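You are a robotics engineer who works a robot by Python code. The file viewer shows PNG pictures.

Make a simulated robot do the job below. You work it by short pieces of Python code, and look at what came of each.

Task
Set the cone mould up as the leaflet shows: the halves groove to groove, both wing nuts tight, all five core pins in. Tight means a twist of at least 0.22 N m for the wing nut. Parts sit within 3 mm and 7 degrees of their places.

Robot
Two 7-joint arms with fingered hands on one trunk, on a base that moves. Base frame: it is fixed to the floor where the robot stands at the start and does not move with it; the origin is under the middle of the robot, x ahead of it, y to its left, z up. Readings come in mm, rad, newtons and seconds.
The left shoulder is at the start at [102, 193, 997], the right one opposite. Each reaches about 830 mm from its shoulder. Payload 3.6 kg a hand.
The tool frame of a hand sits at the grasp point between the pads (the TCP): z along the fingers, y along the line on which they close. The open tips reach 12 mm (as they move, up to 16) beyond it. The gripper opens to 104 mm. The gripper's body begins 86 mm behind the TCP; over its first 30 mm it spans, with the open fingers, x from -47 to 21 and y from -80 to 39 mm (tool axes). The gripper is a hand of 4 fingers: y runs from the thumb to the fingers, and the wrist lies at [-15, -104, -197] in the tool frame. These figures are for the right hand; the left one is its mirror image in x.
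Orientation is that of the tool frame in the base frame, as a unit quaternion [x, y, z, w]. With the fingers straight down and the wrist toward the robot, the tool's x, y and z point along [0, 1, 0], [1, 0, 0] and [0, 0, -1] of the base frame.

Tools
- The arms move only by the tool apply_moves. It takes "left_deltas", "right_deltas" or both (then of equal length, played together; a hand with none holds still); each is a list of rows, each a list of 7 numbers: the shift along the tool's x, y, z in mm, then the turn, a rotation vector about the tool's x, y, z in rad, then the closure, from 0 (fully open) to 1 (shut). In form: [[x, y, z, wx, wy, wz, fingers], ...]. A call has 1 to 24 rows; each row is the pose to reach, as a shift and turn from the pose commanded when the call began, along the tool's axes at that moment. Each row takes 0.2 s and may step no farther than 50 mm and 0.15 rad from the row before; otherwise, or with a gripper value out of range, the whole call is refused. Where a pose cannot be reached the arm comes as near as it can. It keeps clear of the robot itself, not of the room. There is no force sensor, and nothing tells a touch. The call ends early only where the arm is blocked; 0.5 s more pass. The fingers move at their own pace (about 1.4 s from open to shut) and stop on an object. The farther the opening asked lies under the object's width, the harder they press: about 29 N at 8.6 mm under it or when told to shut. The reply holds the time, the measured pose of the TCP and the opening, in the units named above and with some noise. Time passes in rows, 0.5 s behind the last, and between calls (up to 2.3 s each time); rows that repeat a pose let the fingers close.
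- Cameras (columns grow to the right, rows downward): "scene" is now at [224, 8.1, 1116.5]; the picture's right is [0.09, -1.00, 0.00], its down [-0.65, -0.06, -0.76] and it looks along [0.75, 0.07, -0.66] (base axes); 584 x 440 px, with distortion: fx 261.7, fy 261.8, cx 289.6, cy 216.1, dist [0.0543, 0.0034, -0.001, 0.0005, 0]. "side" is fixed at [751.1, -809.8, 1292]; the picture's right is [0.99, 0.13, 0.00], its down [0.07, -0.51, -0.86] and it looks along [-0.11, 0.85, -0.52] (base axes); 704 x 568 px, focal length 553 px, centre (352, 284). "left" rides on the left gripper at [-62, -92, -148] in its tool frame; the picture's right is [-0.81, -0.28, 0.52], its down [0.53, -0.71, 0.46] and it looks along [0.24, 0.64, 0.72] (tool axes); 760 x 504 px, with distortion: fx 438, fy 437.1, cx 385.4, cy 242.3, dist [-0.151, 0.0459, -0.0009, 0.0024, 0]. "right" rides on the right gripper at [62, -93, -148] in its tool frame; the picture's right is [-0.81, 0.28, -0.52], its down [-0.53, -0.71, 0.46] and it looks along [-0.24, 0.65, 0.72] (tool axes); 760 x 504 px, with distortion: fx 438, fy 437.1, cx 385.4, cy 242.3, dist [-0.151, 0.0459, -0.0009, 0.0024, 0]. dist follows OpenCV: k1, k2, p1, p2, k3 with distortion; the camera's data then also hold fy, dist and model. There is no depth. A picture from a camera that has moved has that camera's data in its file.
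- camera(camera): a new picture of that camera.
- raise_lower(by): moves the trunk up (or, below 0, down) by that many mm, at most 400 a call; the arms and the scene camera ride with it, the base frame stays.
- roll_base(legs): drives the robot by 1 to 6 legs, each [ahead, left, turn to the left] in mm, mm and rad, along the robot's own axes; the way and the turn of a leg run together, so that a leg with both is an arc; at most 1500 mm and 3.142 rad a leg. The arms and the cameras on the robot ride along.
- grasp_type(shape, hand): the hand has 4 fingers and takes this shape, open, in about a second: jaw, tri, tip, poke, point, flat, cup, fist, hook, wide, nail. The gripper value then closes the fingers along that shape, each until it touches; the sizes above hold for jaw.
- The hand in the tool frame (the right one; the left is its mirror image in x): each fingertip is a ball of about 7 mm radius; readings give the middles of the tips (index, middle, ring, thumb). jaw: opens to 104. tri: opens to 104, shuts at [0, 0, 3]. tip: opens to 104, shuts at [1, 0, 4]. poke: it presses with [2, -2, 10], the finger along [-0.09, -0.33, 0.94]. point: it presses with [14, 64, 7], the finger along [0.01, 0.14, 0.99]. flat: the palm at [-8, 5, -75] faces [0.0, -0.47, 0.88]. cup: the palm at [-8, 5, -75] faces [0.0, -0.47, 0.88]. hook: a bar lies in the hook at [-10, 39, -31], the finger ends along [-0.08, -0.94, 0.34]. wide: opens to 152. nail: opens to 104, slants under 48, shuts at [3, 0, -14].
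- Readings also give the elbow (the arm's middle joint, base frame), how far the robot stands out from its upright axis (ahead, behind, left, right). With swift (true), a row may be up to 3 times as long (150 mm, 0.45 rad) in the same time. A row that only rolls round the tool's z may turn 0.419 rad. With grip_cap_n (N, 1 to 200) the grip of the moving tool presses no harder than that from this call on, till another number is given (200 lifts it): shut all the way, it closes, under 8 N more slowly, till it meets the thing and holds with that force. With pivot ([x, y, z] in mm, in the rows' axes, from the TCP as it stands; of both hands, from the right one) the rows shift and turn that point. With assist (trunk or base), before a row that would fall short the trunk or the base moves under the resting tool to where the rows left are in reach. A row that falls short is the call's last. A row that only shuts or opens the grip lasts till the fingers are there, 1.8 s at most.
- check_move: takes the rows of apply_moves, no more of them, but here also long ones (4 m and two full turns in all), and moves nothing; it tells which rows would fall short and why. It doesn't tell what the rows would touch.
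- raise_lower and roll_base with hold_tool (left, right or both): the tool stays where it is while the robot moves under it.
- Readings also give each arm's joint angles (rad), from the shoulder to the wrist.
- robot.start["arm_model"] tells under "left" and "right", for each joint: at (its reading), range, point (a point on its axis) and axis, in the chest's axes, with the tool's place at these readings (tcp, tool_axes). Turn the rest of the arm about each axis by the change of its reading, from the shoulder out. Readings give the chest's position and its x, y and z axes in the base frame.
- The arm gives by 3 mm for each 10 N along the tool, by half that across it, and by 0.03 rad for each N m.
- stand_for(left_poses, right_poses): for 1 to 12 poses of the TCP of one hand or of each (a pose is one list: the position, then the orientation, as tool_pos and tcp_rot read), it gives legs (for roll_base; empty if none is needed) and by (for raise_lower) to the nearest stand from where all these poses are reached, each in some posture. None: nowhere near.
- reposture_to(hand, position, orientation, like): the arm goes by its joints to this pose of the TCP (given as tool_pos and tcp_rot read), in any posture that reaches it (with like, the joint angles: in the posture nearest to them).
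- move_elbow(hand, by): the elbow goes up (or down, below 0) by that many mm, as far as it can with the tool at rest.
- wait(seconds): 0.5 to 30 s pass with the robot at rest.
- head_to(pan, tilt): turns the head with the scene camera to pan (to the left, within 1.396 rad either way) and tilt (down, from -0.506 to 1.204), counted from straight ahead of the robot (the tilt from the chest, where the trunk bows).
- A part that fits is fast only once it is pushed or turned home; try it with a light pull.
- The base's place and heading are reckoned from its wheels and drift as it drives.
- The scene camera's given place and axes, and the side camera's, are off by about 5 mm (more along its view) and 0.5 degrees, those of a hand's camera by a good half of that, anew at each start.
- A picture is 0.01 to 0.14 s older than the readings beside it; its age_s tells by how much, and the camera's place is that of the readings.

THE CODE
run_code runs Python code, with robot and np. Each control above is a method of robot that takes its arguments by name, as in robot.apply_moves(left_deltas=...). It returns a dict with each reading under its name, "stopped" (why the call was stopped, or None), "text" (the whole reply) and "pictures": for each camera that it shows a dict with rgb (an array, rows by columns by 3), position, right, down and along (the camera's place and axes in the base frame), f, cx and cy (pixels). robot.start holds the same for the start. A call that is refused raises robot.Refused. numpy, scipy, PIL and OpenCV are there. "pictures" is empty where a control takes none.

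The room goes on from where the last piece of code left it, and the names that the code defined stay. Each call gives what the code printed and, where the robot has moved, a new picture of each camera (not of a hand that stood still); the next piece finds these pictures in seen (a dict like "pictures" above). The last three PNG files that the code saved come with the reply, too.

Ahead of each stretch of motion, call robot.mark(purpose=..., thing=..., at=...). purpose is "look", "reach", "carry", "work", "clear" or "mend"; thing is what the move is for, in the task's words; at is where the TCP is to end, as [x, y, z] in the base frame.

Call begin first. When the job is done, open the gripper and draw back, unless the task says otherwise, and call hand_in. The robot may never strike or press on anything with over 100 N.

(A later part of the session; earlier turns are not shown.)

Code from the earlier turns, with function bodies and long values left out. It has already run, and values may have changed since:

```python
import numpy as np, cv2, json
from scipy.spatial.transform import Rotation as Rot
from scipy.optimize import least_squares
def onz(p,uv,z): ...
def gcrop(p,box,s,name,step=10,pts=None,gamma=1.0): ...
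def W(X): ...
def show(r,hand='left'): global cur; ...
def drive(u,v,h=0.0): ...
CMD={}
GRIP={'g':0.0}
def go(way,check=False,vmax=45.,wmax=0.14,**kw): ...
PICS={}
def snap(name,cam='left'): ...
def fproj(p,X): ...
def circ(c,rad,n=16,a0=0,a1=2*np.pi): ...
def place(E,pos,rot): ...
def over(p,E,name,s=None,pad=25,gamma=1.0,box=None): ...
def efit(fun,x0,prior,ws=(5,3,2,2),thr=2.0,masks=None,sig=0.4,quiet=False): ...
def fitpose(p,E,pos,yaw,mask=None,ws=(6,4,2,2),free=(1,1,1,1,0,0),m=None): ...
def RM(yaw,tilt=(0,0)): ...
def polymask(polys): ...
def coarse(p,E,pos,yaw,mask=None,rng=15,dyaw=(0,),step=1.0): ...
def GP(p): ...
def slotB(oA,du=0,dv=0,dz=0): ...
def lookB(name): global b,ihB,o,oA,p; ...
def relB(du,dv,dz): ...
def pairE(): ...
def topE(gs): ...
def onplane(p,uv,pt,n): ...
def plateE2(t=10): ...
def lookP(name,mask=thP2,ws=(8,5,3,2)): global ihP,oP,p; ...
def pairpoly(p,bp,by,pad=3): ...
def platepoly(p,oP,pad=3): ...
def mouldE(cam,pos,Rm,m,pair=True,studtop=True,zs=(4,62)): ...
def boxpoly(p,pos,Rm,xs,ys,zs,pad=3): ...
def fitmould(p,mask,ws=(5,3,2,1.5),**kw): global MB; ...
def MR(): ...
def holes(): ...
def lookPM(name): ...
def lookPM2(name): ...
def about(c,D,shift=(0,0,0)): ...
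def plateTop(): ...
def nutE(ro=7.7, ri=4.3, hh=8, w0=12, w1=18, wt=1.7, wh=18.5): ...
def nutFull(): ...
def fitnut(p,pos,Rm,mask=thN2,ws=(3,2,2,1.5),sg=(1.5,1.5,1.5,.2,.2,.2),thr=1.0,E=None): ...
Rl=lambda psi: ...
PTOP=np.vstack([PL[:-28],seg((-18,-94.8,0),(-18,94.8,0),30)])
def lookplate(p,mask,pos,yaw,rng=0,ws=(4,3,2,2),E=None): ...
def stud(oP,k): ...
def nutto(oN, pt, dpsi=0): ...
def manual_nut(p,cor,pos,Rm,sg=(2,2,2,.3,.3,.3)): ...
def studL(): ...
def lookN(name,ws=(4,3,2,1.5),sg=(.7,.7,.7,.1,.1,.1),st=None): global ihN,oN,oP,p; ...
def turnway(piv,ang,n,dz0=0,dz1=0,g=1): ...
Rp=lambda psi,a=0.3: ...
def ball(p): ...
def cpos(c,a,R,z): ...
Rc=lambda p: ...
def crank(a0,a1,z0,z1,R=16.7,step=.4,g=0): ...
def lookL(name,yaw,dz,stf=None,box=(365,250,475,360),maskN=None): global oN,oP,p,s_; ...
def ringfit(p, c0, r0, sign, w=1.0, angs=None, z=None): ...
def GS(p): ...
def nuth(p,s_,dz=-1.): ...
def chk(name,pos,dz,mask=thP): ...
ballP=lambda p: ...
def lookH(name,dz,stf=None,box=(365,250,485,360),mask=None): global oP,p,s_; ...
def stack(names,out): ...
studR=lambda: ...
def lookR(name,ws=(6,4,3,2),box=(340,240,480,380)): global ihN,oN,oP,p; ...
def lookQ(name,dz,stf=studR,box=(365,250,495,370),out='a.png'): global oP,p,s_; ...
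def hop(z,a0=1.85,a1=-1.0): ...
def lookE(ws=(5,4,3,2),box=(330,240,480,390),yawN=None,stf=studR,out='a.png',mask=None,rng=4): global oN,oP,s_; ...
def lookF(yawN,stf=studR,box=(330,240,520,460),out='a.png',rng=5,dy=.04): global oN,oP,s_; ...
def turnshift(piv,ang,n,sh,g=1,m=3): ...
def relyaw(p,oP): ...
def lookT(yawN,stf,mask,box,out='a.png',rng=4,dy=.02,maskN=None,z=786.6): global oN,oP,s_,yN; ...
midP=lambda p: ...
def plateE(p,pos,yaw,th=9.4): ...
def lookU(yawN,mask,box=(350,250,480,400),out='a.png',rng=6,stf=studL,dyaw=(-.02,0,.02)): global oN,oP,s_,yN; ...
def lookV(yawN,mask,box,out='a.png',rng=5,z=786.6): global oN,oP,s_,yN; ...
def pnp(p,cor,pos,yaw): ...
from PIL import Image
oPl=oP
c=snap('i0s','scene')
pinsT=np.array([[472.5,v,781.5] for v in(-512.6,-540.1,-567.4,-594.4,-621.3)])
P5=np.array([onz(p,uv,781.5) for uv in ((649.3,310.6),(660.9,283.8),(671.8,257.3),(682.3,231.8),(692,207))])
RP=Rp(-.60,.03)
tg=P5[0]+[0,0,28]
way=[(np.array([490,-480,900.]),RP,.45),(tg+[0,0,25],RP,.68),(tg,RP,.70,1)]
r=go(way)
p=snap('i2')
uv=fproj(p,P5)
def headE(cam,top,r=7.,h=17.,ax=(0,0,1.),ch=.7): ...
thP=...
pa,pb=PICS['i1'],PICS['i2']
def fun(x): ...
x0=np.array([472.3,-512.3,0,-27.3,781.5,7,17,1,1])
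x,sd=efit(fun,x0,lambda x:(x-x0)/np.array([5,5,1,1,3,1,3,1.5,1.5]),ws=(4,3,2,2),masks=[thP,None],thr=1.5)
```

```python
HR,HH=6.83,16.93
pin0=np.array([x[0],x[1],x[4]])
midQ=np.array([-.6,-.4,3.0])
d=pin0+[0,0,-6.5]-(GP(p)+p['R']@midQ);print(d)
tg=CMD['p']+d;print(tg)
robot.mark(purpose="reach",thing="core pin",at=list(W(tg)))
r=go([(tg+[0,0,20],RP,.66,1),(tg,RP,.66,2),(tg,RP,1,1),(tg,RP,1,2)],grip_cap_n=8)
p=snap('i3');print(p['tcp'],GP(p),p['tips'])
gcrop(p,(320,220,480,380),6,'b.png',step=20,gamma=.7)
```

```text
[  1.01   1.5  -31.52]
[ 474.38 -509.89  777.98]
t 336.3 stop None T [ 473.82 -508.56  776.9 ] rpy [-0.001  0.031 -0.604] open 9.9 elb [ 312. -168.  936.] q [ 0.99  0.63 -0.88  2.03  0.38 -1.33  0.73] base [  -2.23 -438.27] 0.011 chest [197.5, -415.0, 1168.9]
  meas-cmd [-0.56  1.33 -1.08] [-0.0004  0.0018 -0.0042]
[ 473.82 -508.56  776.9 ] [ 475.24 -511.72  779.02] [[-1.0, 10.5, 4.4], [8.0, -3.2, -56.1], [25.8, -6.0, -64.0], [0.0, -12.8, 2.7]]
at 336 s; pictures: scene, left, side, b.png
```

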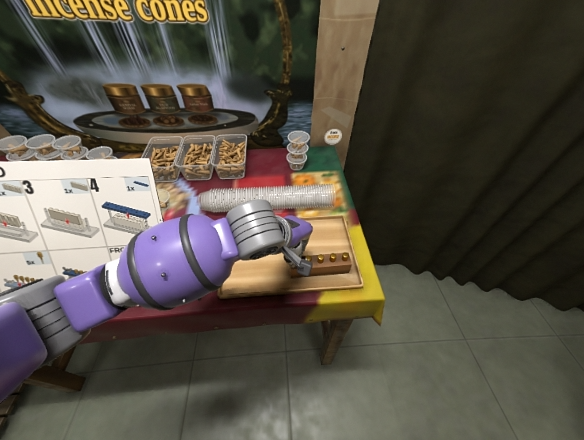

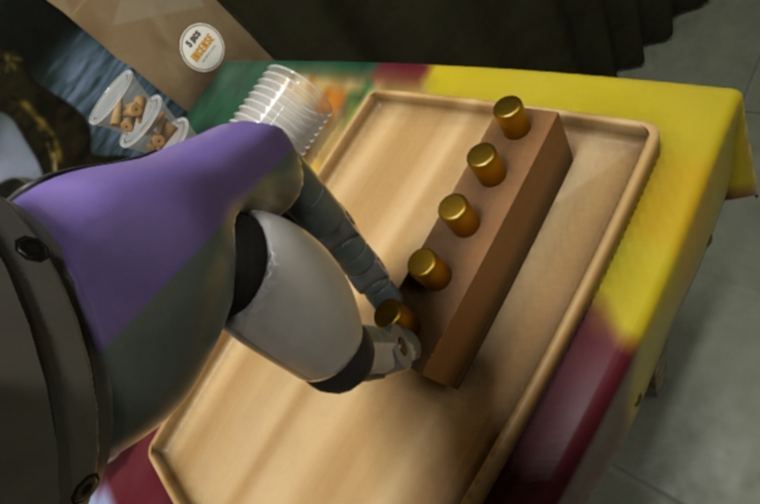

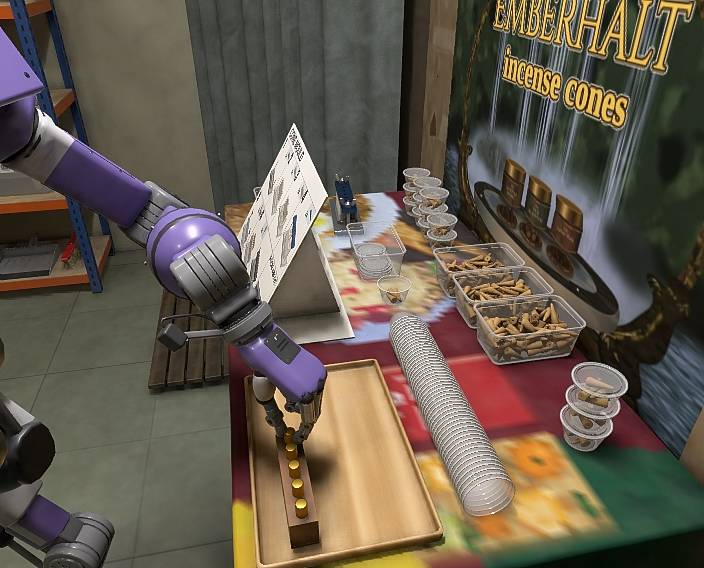

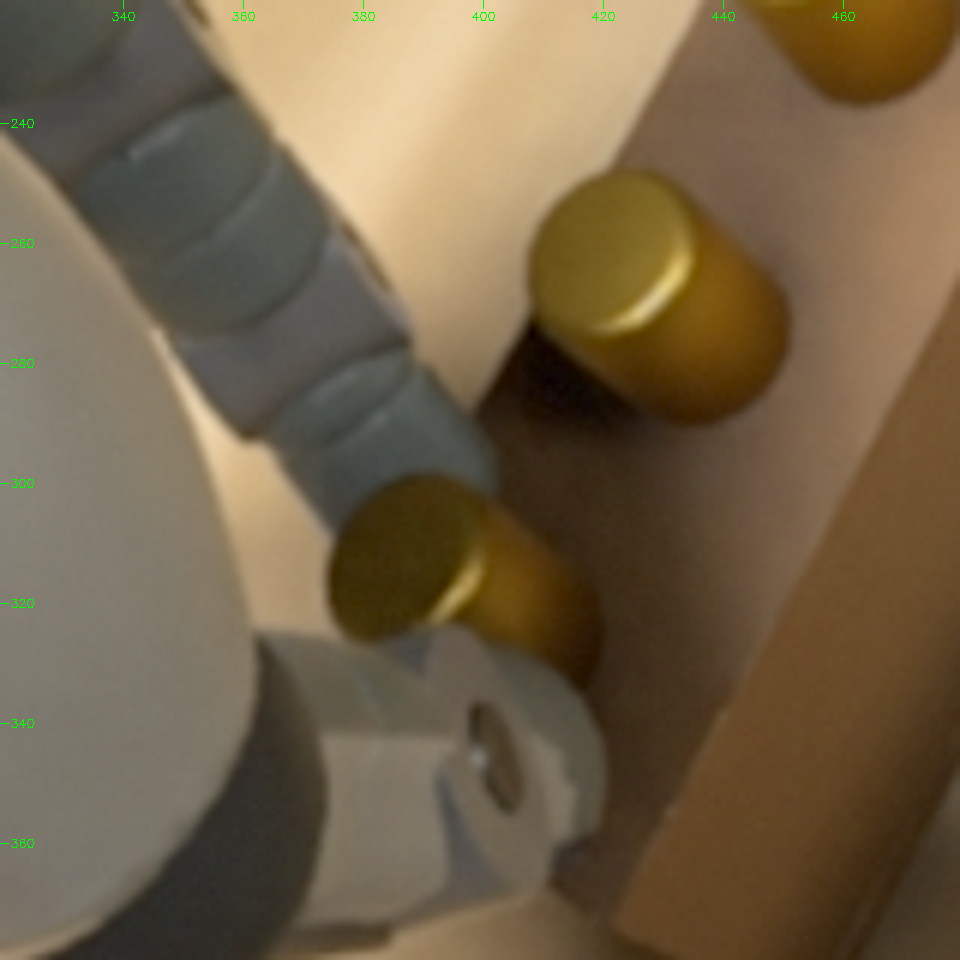

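```python
thQ=polymask([[(0,0),(300,100),(360,250),(365,320),(378,326),(390,321),(402,324),(416,332),(424,345),(424,365),(410,378),(330,400),(100,504),(0,504)]])
def fitrow(p,first,n,mask,r0=None,z=781.4,ws=(4,3,2,1.5),dv=-27.63):
    x0=np.array([first[0],first[1],0,z,0,0.])
    def fun(x): return [(p,np.vstack([headE(p,np.r_[x[0]+x[2]*i+(x[4] if i==0 else 0),x[1]+dv*i+(x[5] if i==0 else 0),x[3]],HR,HH) for i in range(n)]))]
    x,sd=efit(fun,x0,lambda x:(x-x0)/np.array([5,5,.3,.7,.5,.5]),ws=ws,masks=[mask] if mask else None,thr=1.5)
    return np.r_[x[0]+x[4],x[1]+x[5],x[3]],x,fun(x)[0][1]
top,xx,E=fitrow(p,pin0,5,thQ);print(top,xx)
topH=p['R'].T@(top-GP(p));axH=p['R'].T@[0,0,1.];print('top in hand',topH,axH)
over(p,E,'a.png',box=(350,180,500,360),gamma=.8)
robot.mark(purpose="carry",thing="core pin",at=list(W(np.array([692,197,800.]))))
r=go([(CMD['p']+[0,0,8],RP,1,1),(CMD['p']+[0,0,50],RP,1,3)])
p=snap('i4');print(p['tcp'],GP(p),p['tips'])
gcrop(p,(340,260,480,400),7,'b.png',step=10,gamma=.7)
s=snap('i4s','side');gcrop(s,(260,380,330,460),10,'c.png',step=10,gamma=.7)
```

```text
n 137 med px 0.153
[ 474.29 -513.29  781.63] [ 472.34 -511.4     0.45  781.63    1.95   -1.89]
top in hand [-1.84  0.03 -2.6 ] [-0.   -0.03 -1.  ]
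t 337.5 stop None T [ 472.14 -508.51  826.8 ] rpy [-0.001  0.031 -0.604] open 9.9 elb [ 328. -170.  944.] q [ 1.06  0.63 -0.84  2.13  0.46 -1.47  0.73] base [  -2.23 -438.27] 0.011 chest [197.4, -415.0, 1168.9]
  meas-cmd [-2.24  1.39 -1.18] [-0.0004  0.0018 -0.0042]
[ 472.14 -508.51  826.8 ] [ 473.33 -512.33  829.92] [[-1.0, 10.5, 4.4], [8.1, -1.6, -59.1], [24.3, -3.9, -65.4], [-1.4, -13.0, 2.3]]
at 337 s; pictures: scene, left, side, a.png, b.png, c.png
```

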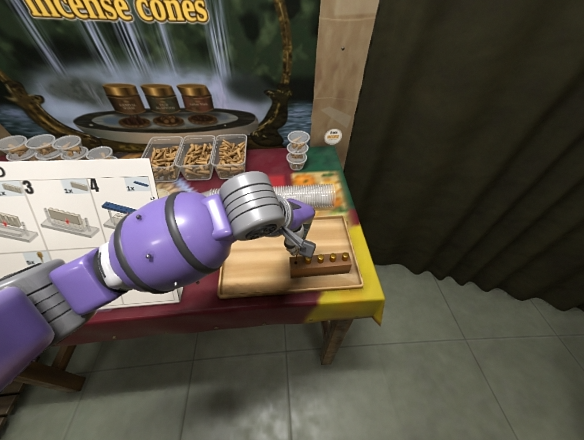

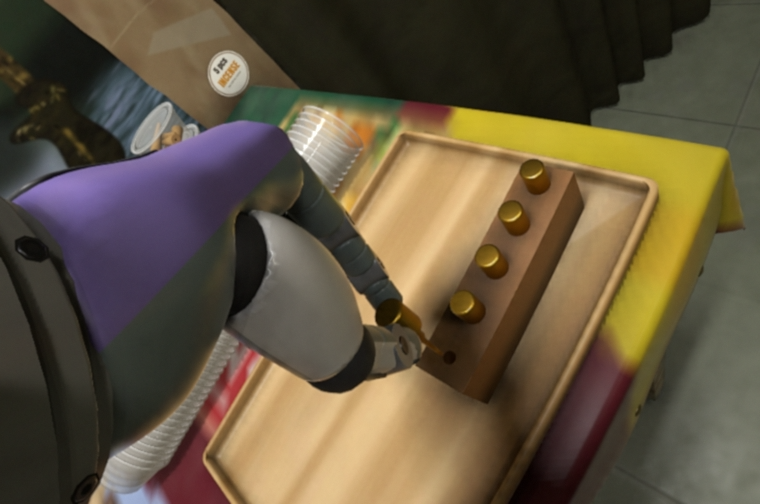

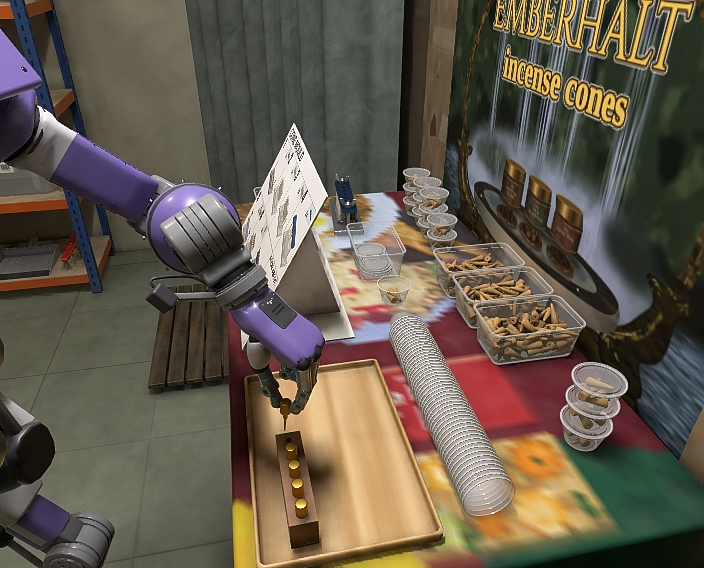

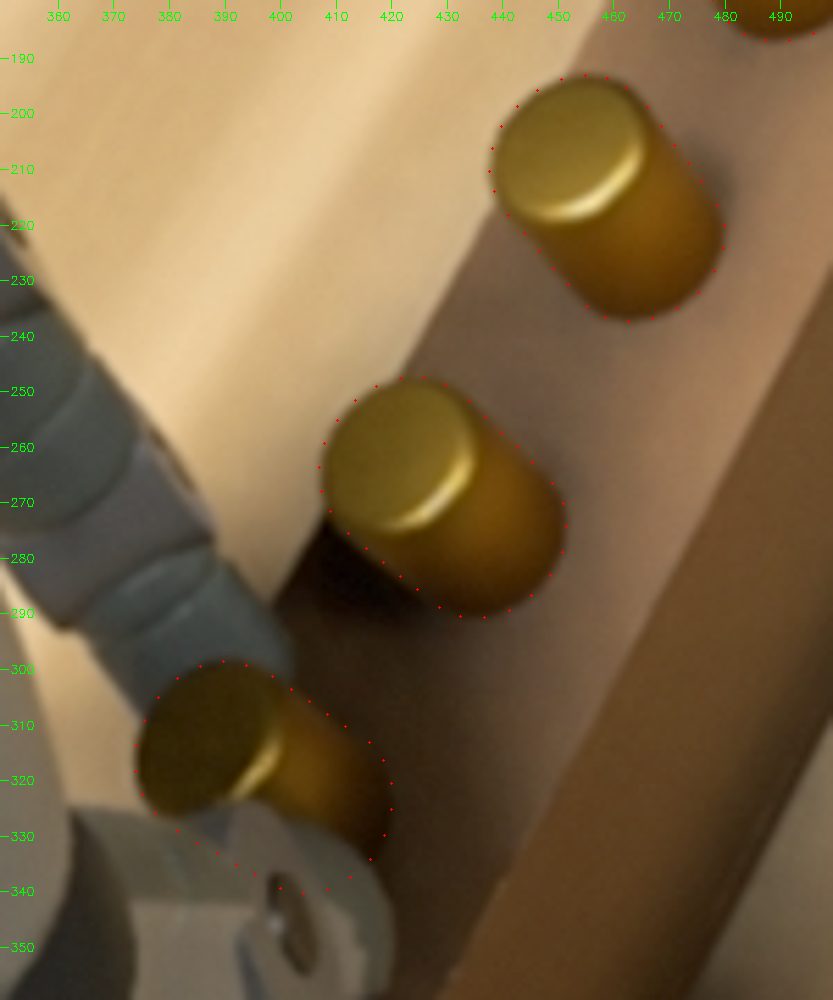

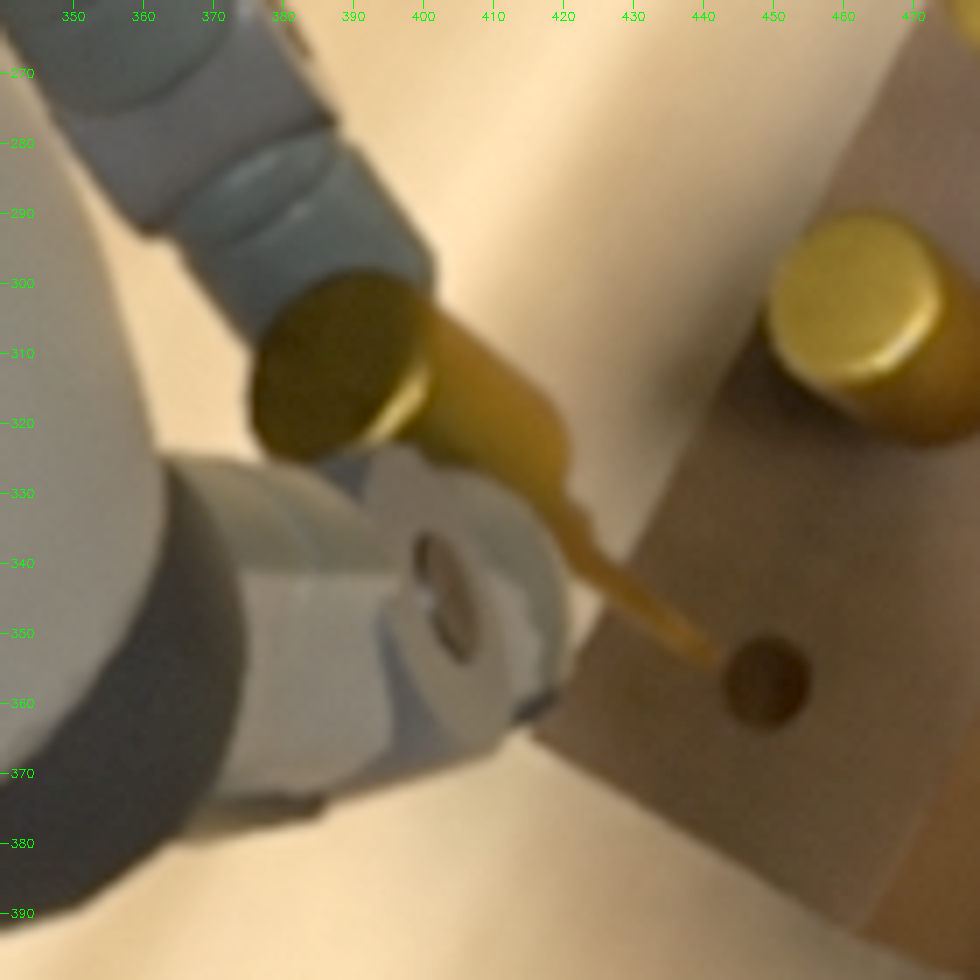

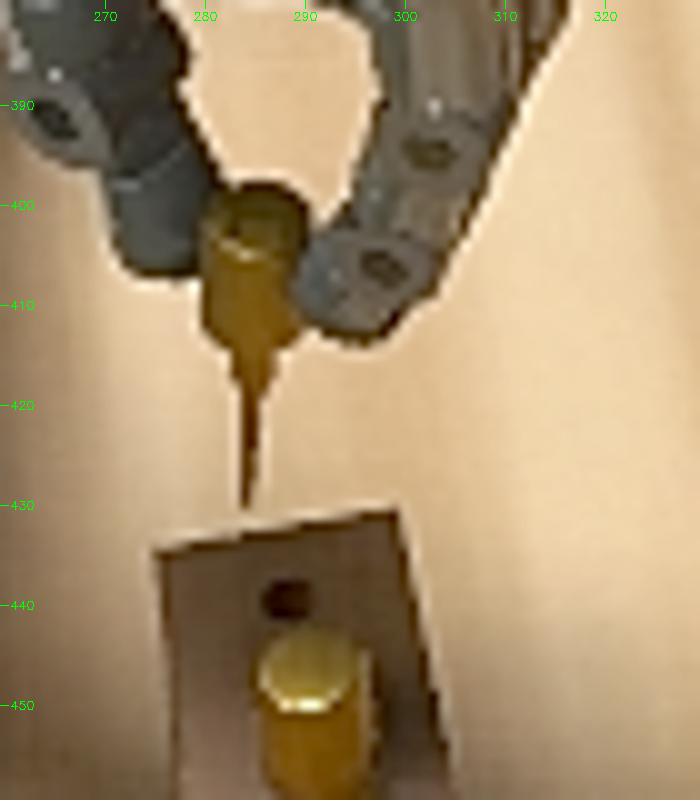

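```python
t2,xx,E=fitrow(p,pin0+[0,-27.6,0],4,None);print(t2,xx)
hole=onz(p,(449.2,357),t2[2]-HH);print('hole',hole)
ref=np.array([hole,t2]);duv=(np.array([(288.2,439.5),(290.3,445.8)])-fproj(s,ref));print(duv)
duv=duv.mean(0)
top0=GP(p)+p['R']@topH
def res(x):
    top=top0+x[:3];ax=np.array([x[3],x[4],1]);ax/=np.linalg.norm(ax);tip=top-ax*x[5]
    return np.r_[(fproj(p,np.array([top,tip]))-[fproj(p,top0[None])[0],(441.5,354)]).ravel()/.4,(fproj(s,np.array([top,tip]))+duv-[(285.2,401.8),(284.0,430.3)]).ravel()/.4,x[:3]/3]
o=least_squares(res,[0,0,0,0,0,50.]);print(o.x,o.fun,np.sqrt(np.diag(np.linalg.inv(o.jac.T@o.jac))))
print(np.round(o.x[3:5],3))
```

```text
n 117 med px 0.16
[ 472.55 -538.91  781.83] [ 472.62 -539.2     0.42  781.83   -0.07    0.29]
hole [ 472.04 -511.63  764.9 ]
[[-6.89  0.45]
 [-7.09  0.04]]
[ 0.4  -0.1  -0.82  0.09 -0.06 50.76] [ 1.1   0.07  0.41  0.04  1.95 -2.42  0.75 -0.67  0.13 -0.03 -0.27] [0.35 0.16 0.48 0.01 0.   0.74]
[ 0.09 -0.06]
at 337 s; pictures: none, as the robot has not moved
```

```python
PL=50.8
axW=np.array([o.x[3],o.x[4],1]);axW/=np.linalg.norm(axW)
topH=p['R'].T@(top0+o.x[:3]-GP(p));axH=p['R'].T@axW;print(topH,axH,'tip',topH-axH*PL)
RL=Rp(-.63,-.08);print(RL@axH)
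way=[(np.array([490,-470,900.]),RL,1),(np.array([540,-385,1068.]),RL,1)]
robot.mark(purpose="carry",thing="core pin",at=list(W(np.array([691,196,800.]))))
r=go(way)
r=drive(130,150)
p=snap('i5');print(p['tcp'],GP(p),p['tips'])
over(p,place(PTOP,oPl[0],RM(oPl[1])),'a.png',pad=50)
```

```text
[-1.69  0.44 -1.8 ] [ 0.    0.08 -1.  ] tip [-1.73 -3.43 48.85]
[-0.  0.  1.]
t 339.3 stop None T [ 539.34 -384.32 1067.2 ] rpy [ 0.004 -0.078 -0.629] open 10.5 elb [ 370.  -98. 1066.] q [ 1.44  0.96 -0.4   2.15  1.16 -1.67  0.5 ] base [  -2.23 -438.27] 0.011 chest [197.5, -415.0, 1168.5]
  meas-cmd [-0.66  0.68 -0.8 ] [ 0.0047 -0.0009  0.0016]
t 345.1 stop None T [ 675.75  201.57 1066.9 ] rpy [ 0.    -0.077 -0.633] open 8.0 elb [ 504.  489. 1069.] q [ 1.44  0.96 -0.41  2.14  1.16 -1.67  0.5 ] base [136.84 148.59] -0.001 chest [132.0, 185.7, 1167.2]
[ 675.75  201.57 1066.9 ] [ 677.83  198.33 1067.87] [[-0.7, 12.4, 4.0], [7.6, -3.2, -55.4], [24.6, -5.9, -62.9], [1.2, -13.1, 3.4]]
at 345 s; pictures: scene, right, left, side, a.png
```

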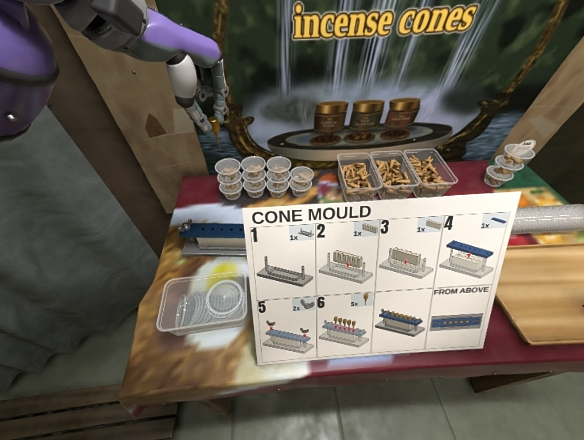

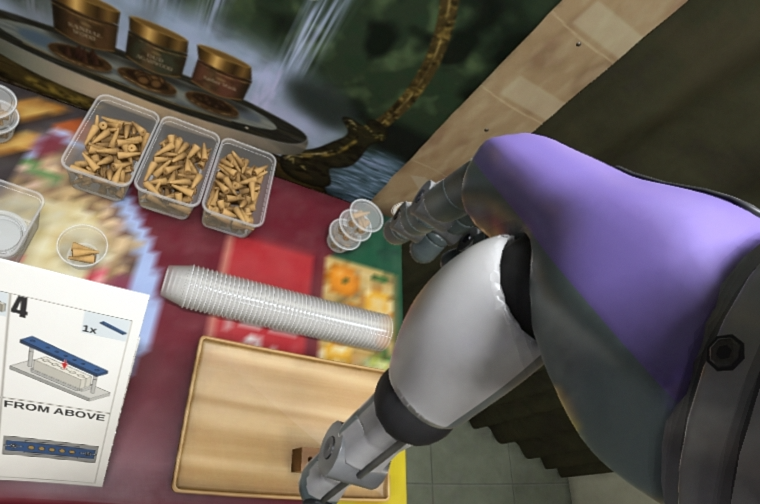

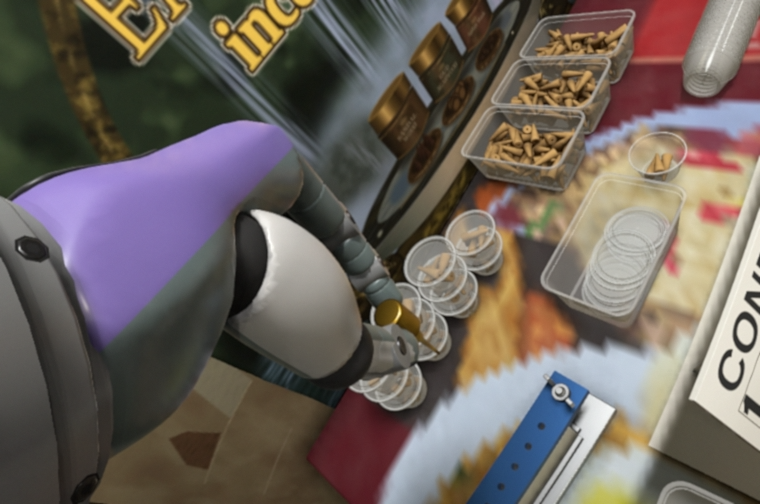

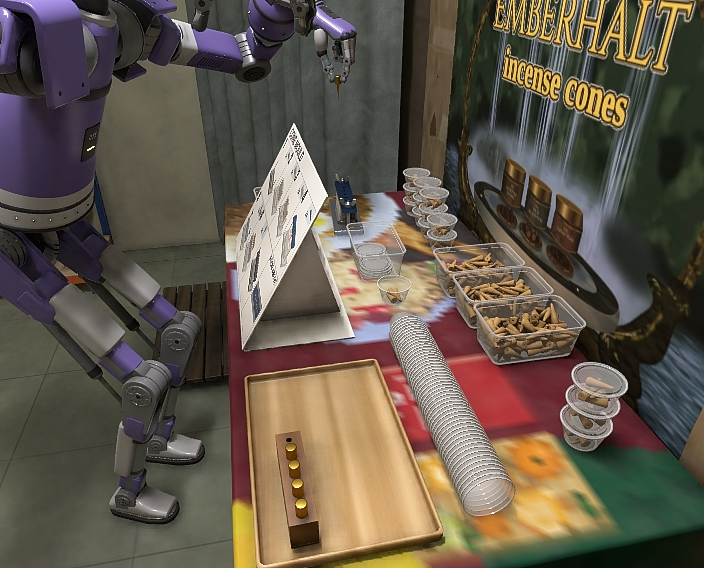

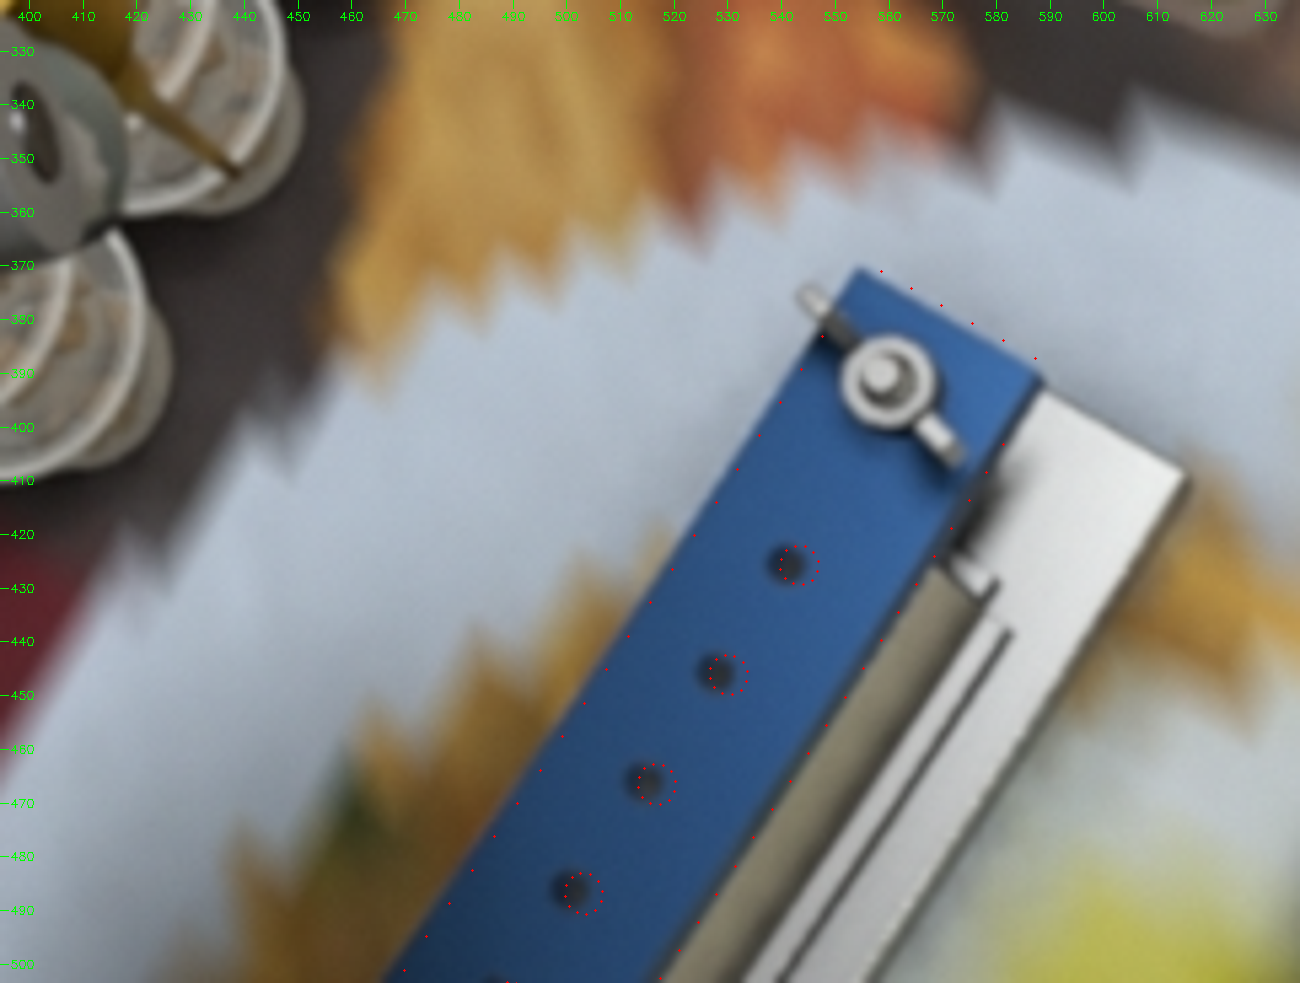

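```python
pos,yaw=coarse(p,PTOP,np.r_[oPl[0][:2],786.6],oPl[1],None or (lambda uv:(uv[:,1]<500)&(uv[:,0]>450)),rng=5,dyaw=(-.02,0,.02))
oP=fitpose(p,PTOP,pos,yaw,mask=lambda uv:(uv[:,1]<500)&(uv[:,0]>450),ws=(3,2,2),free=(1,1,0,1,0,0))
holeP=lambda k:oP[0]+RM(oP[1])@np.array([0,22.*k,0])
def pinE(cam,top,ax):
    ax=np.array(ax,float)/np.linalg.norm(ax);d=cam['position']-top;e1=d-ax*(d@ax);e1/=np.linalg.norm(e1);e2=np.cross(ax,e1)
    return headE(cam,top,HR,HH,ax)
def pinfit(p,tipuv,mask=None,quiet=False):
    top0=GP(p)+p['R']@topH;ax0=p['R']@axH
    def pose(x):
        ax=ax0+[x[3],x[4],0];ax/=np.linalg.norm(ax);return top0+p['R']@x[:3],ax
    fun=lambda x:[(p,pinE(p,*pose(x)))]
    def prior(x):
        t,a=pose(x);return np.r_[x[:3]/np.array([1.,1.,1.2]),x[3:]/.1,(fproj(p,(t-a*PL)[None])[0]-tipuv)/.25]
    x,sd=efit(fun,np.zeros(5),prior,ws=(3,2,1.5),masks=[mask or thQ],thr=1.5)
    t,a=pose(x);print(' top in hand',p['R'].T@(t-GP(p)),'axis',np.round(a,3).tolist(),'tip in hand',p['R'].T@(t-a*PL-GP(p)))
    return t,a,t-a*PL,fun(x)[0][1]
t,a,tip,E=pinfit(p,(439.5,353.7))
d=holeP(-2)+[0,0,8]-tip;tg=CMD['p']+d;print(tg)
way=[(tg+[0,4,110],CMD['R'],1),(tg+[0,0,25],CMD['R'],1),(tg,CMD['R'],1,1)]
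go(way,check=True)
robot.mark(purpose="carry",thing="core pin",at=list(W(tg+[0,0,-42])))
r=go(way)
p=snap('i6');print(p['tcp'],GP(p),p['tips'])
gcrop(p,(350,270,490,410),7,'b.png',step=10,gamma=.7)
s=snap('i6s','side');gcrop(s,(320,160,370,220),14,'c.png',step=10,gamma=.7)
```

```text
coarse (np.float64(1292.6016217128927), np.float64(2.0), np.float64(1.0), -0.02)
n 77 med px 0.162
 pos [698.09 240.94 786.6 ] yaw -0.1046 tilt 0.0000 0.0000 sd [0.067 0.079 0.001 0.002 0.    0.   ]
n 18 med px 0.114
 top in hand [-1.1   0.39 -1.85] axis [-0.007, -0.022, 1.0] tip in hand [ 0.02 -3.92 48.76]
[691.51 200.31 842.54]
6 every row is in reach
left fingertips at the last pose, as now bent (base frame): [[599.0, 413.0, 840.0], [583.0, 428.0, 898.0], [585.0, 445.0, 904.0], [576.0, 423.0, 839.0]]
t 346.7 stop None T [691.57 199.86 841.7 ] rpy [ 0.    -0.077 -0.633] open 6.5 elb [435. 511. 988.] q [ 0.86  0.95 -0.49  2.04  0.75 -1.1   0.42] base [136.91 148.78] -0.001 chest [132.8, 186.2, 1168.4]
  meas-cmd [ 0.06 -0.45 -0.84] [0. 0. 0.]
[691.57 199.86 841.7 ] [692.3  197.3  843.67] [[-1.3, 11.0, 5.2], [8.0, -1.9, -58.0], [24.9, -4.8, -65.9], [0.3, -12.0, 2.8]]
at 347 s; pictures: scene, left, side, b.png, c.png
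```

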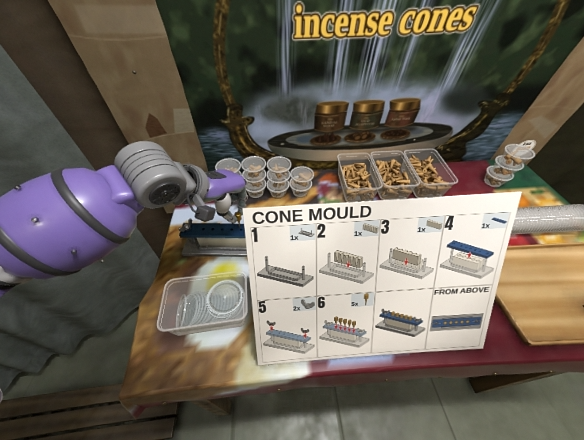

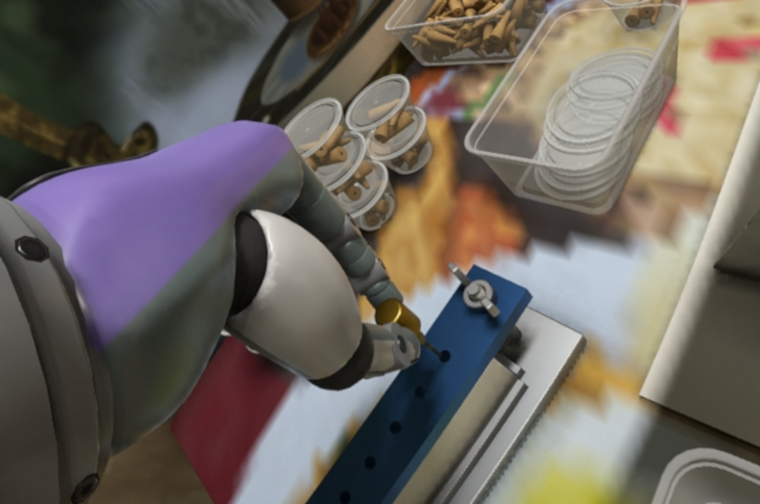

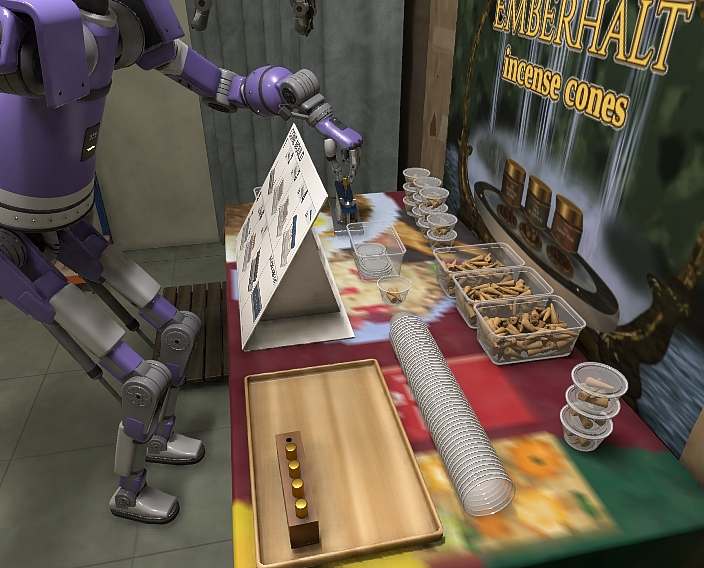

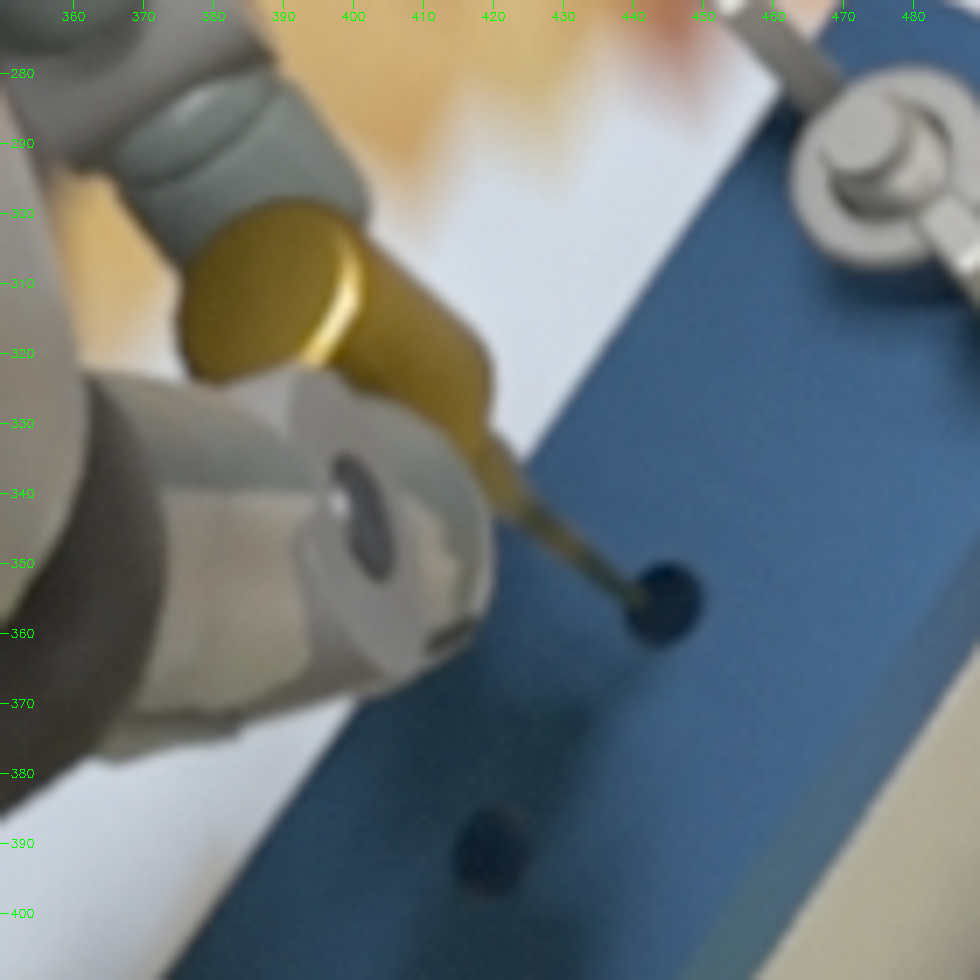

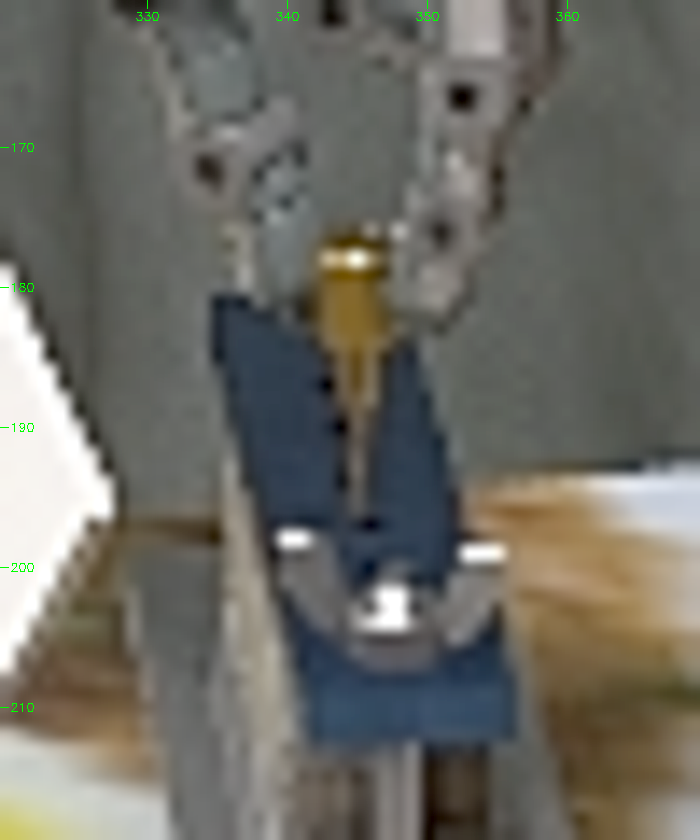

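```python
thR=polymask([[(0,0),(300,100),(405,290),(422,318),(428,338),(446,352),(443,360),(422,348),(420,365),(405,374),(330,400),(100,504),(0,504)],[(440,258),(505,258),(505,322),(470,322)]])
pos,yaw=coarse(p,PTOP,np.r_[oP[0][:2],786.6],oP[1],thR,rng=4,dyaw=(0,))
oP=fitpose(p,PTOP,pos,yaw,mask=thR,ws=(3,2,2,1.5))
t,a,tip,E=pinfit(p,(441.2,355.5))
print('tip-hole',tip-holeP(-2),'top-hole',t-holeP(-2))
over(p,np.vstack([E,oP[3][0][1]]),'a.png',box=(350,270,490,410),gamma=.7)
H5=np.array([holeP(k) for k in (2,1,0,-1,-2)]);print(fproj(s,H5),fproj(s,np.array([t,tip,studR()])))
im=s['rgb'].astype(float)
np.set_printoptions(linewidth=220)
print(np.arange(340,351));print((im[174:203,340:351,0]).astype(int))
```

```text
coarse (np.float64(873.4575014893836), np.float64(1.0), np.float64(-1.0), 0)
n 88 med px 0.2
 pos [698.56 240.2  786.82] yaw -0.1029 tilt 0.0000 0.0000 sd [0.147 0.053 0.224 0.001 0.    0.   ]
n 20 med px 0.148
 top in hand [-1.41  1.03 -1.31] axis [0.022, -0.038, 0.999] tip in hand [-0.53 -4.93 49.13]
tip-hole [-2.97  1.12  7.49] top-hole [-1.83 -0.81 58.24]
[[349.63 184.8 ]
 [350.49 188.  ]
 [351.36 191.28]
 [352.27 194.66]
 [353.2  198.13]] [[352.53 174.87]
 [351.88 195.1 ]
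 [354.45 198.3 ]]
[340 341 342 343 344 345 346 347 348 349 350]
[[ 35  85  65  64  63  66  65  64  57 107  92]
 [ 91  77  71  63  66  65  66  63  67  87  67]
 [ 87  74  76  59  60  52 111  68 152  87  55]
 [ 80  75  70  64  46  59  42  40  84  81  79]
 [ 76  75  81 174 174 255 128  68  98  72  77]
 [ 81  73  77  79  81  92  57  39  88  66 116]
 [ 70  53  57  85  97  97  68  78  83  86 104]
 [ 42  25  44  91  99  98  77  64  81  83 107]
 [ 55  19  41  92  98  98  82  56  52  55  59]
 [ 37  39  52  92  98  99  88  65  72  52  54]
 [ 21  27  28  83 100  94  98  77  36  34  75]
 [ 25  26  27  34  80  68  87  29  27  17  75]
 [ 23  25  28  32  78  62  88  27  25  21  52]
 [ 24  24  16   2  72  62  89  27  26  23  43]
 [ 24  24  28  25  64  78  92  26  23  24  18]
 [ 24  22  27  30  33  73  50  25  26  24  19]
 [ 23  22  25  14   3  69  42  22  23  22  20]
 [ 23  23  25  23  24  57  35  24  26  22  20]
 [ 25  28  24  27  28  69  28  23  25  25  21]
 [ 22  24  26  27  18  77  26  23  22  23  22]
 [ 24  24  26  26   8  60  24  23  25  23  22]
 [ 26  26  28  26  29  59  26  22  23  23  23]
 [ 24  20  21  21  30  51  30  27  27  23  24]
 [ 40  30  13  17  27  17   0  14  25  25  27]
 [255 245  90  45  28  32  32  28  26  25  25]
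 [ 69  63  67  64  21  26  24  21  24  20  25]
 [ 69  69  72  69  33  18   0  43  61  38  22]
 [ 82  74  72  74  45  16  25  89  79  17  17]
 [ 35  74  71  66  57  41  91 255 255  75  59]]
at 347 s; pictures: a.png
```

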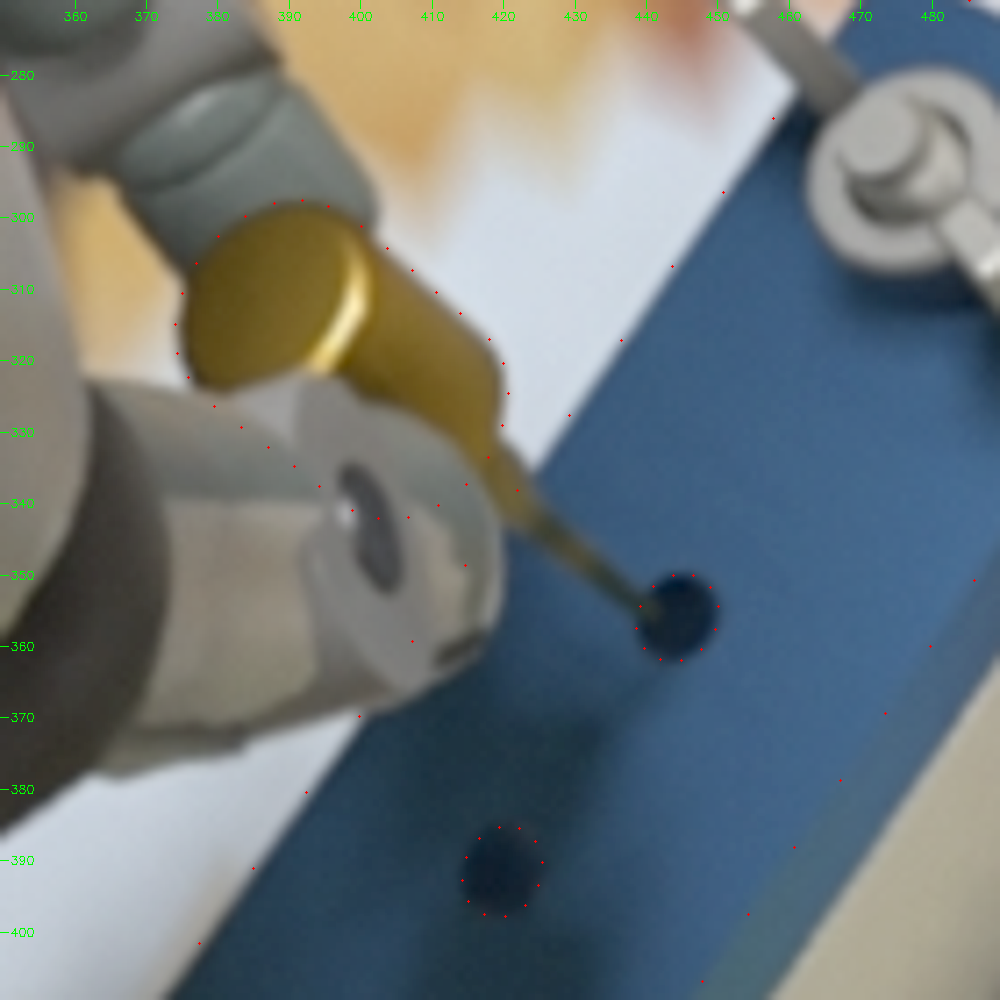

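```python
def upright(a,tip,goal):
    v=np.cross(a,[0,0,1.]);D=Rot.from_rotvec(v).as_matrix()
    return goal+D@(CMD['p']-tip),D@CMD['R']
pa_,Ra_=upright(a,tip,holeP(-2)+[0,0,5]);print(pa_-CMD['p'])
robot.mark(purpose="carry",thing="core pin",at=list(W(pa_+[0,0,-39])))
r=go([(pa_,Ra_,1,2),(pa_+[0,0,-21],Ra_,1,3)])
p=snap('i7');print(p['tcp'],GP(p),p['tips'])
oP=fitpose(p,PTOP,oP[0],oP[1],mask=thR,ws=(4,3,2,1.5))
gcrop(p,(350,270,490,410),7,'b.png',step=10,gamma=.7)
t=GP(p)+p['R']@np.array([-1.4,.8,-1.5]);print('top-hole',t-holeP(-2))
over(p,np.vstack([oP[3][0][1],circ(holeP(-2),3.27,20)]),'a.png',box=(350,270,490,410),gamma=.7)
```

```text
[ 1.89  0.71 -2.63]
t 348.2 stop None T [693.74 203.65 818.5 ] rpy [-0.011 -0.116 -0.634] open 7.4 elb [419. 515. 980.] q [ 0.79  0.95 -0.49  2.    0.71 -0.98  0.4 ] base [136.91 148.78] -0.001 chest [132.9, 186.2, 1168.3]
  meas-cmd [ 0.34  2.64 -0.41] [ 0.0058 -0.0024 -0.0019]
[693.74 203.65 818.5 ] [696.21 197.02 820.73] [[-0.8, 10.5, 4.9], [8.0, -1.9, -58.0], [24.9, -4.8, -65.9], [0.3, -12.0, 2.8]]
n 77 med px 0.179
 pos [699.25 237.77 786.6 ] yaw -0.1031 tilt -0.0000 0.0000 sd [0.125 0.044 0.165 0.001 0.    0.   ]
top-hole [ 1.17  1.53 35.73]
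at 348 s; pictures: scene, left, side, b.png, a.png
```

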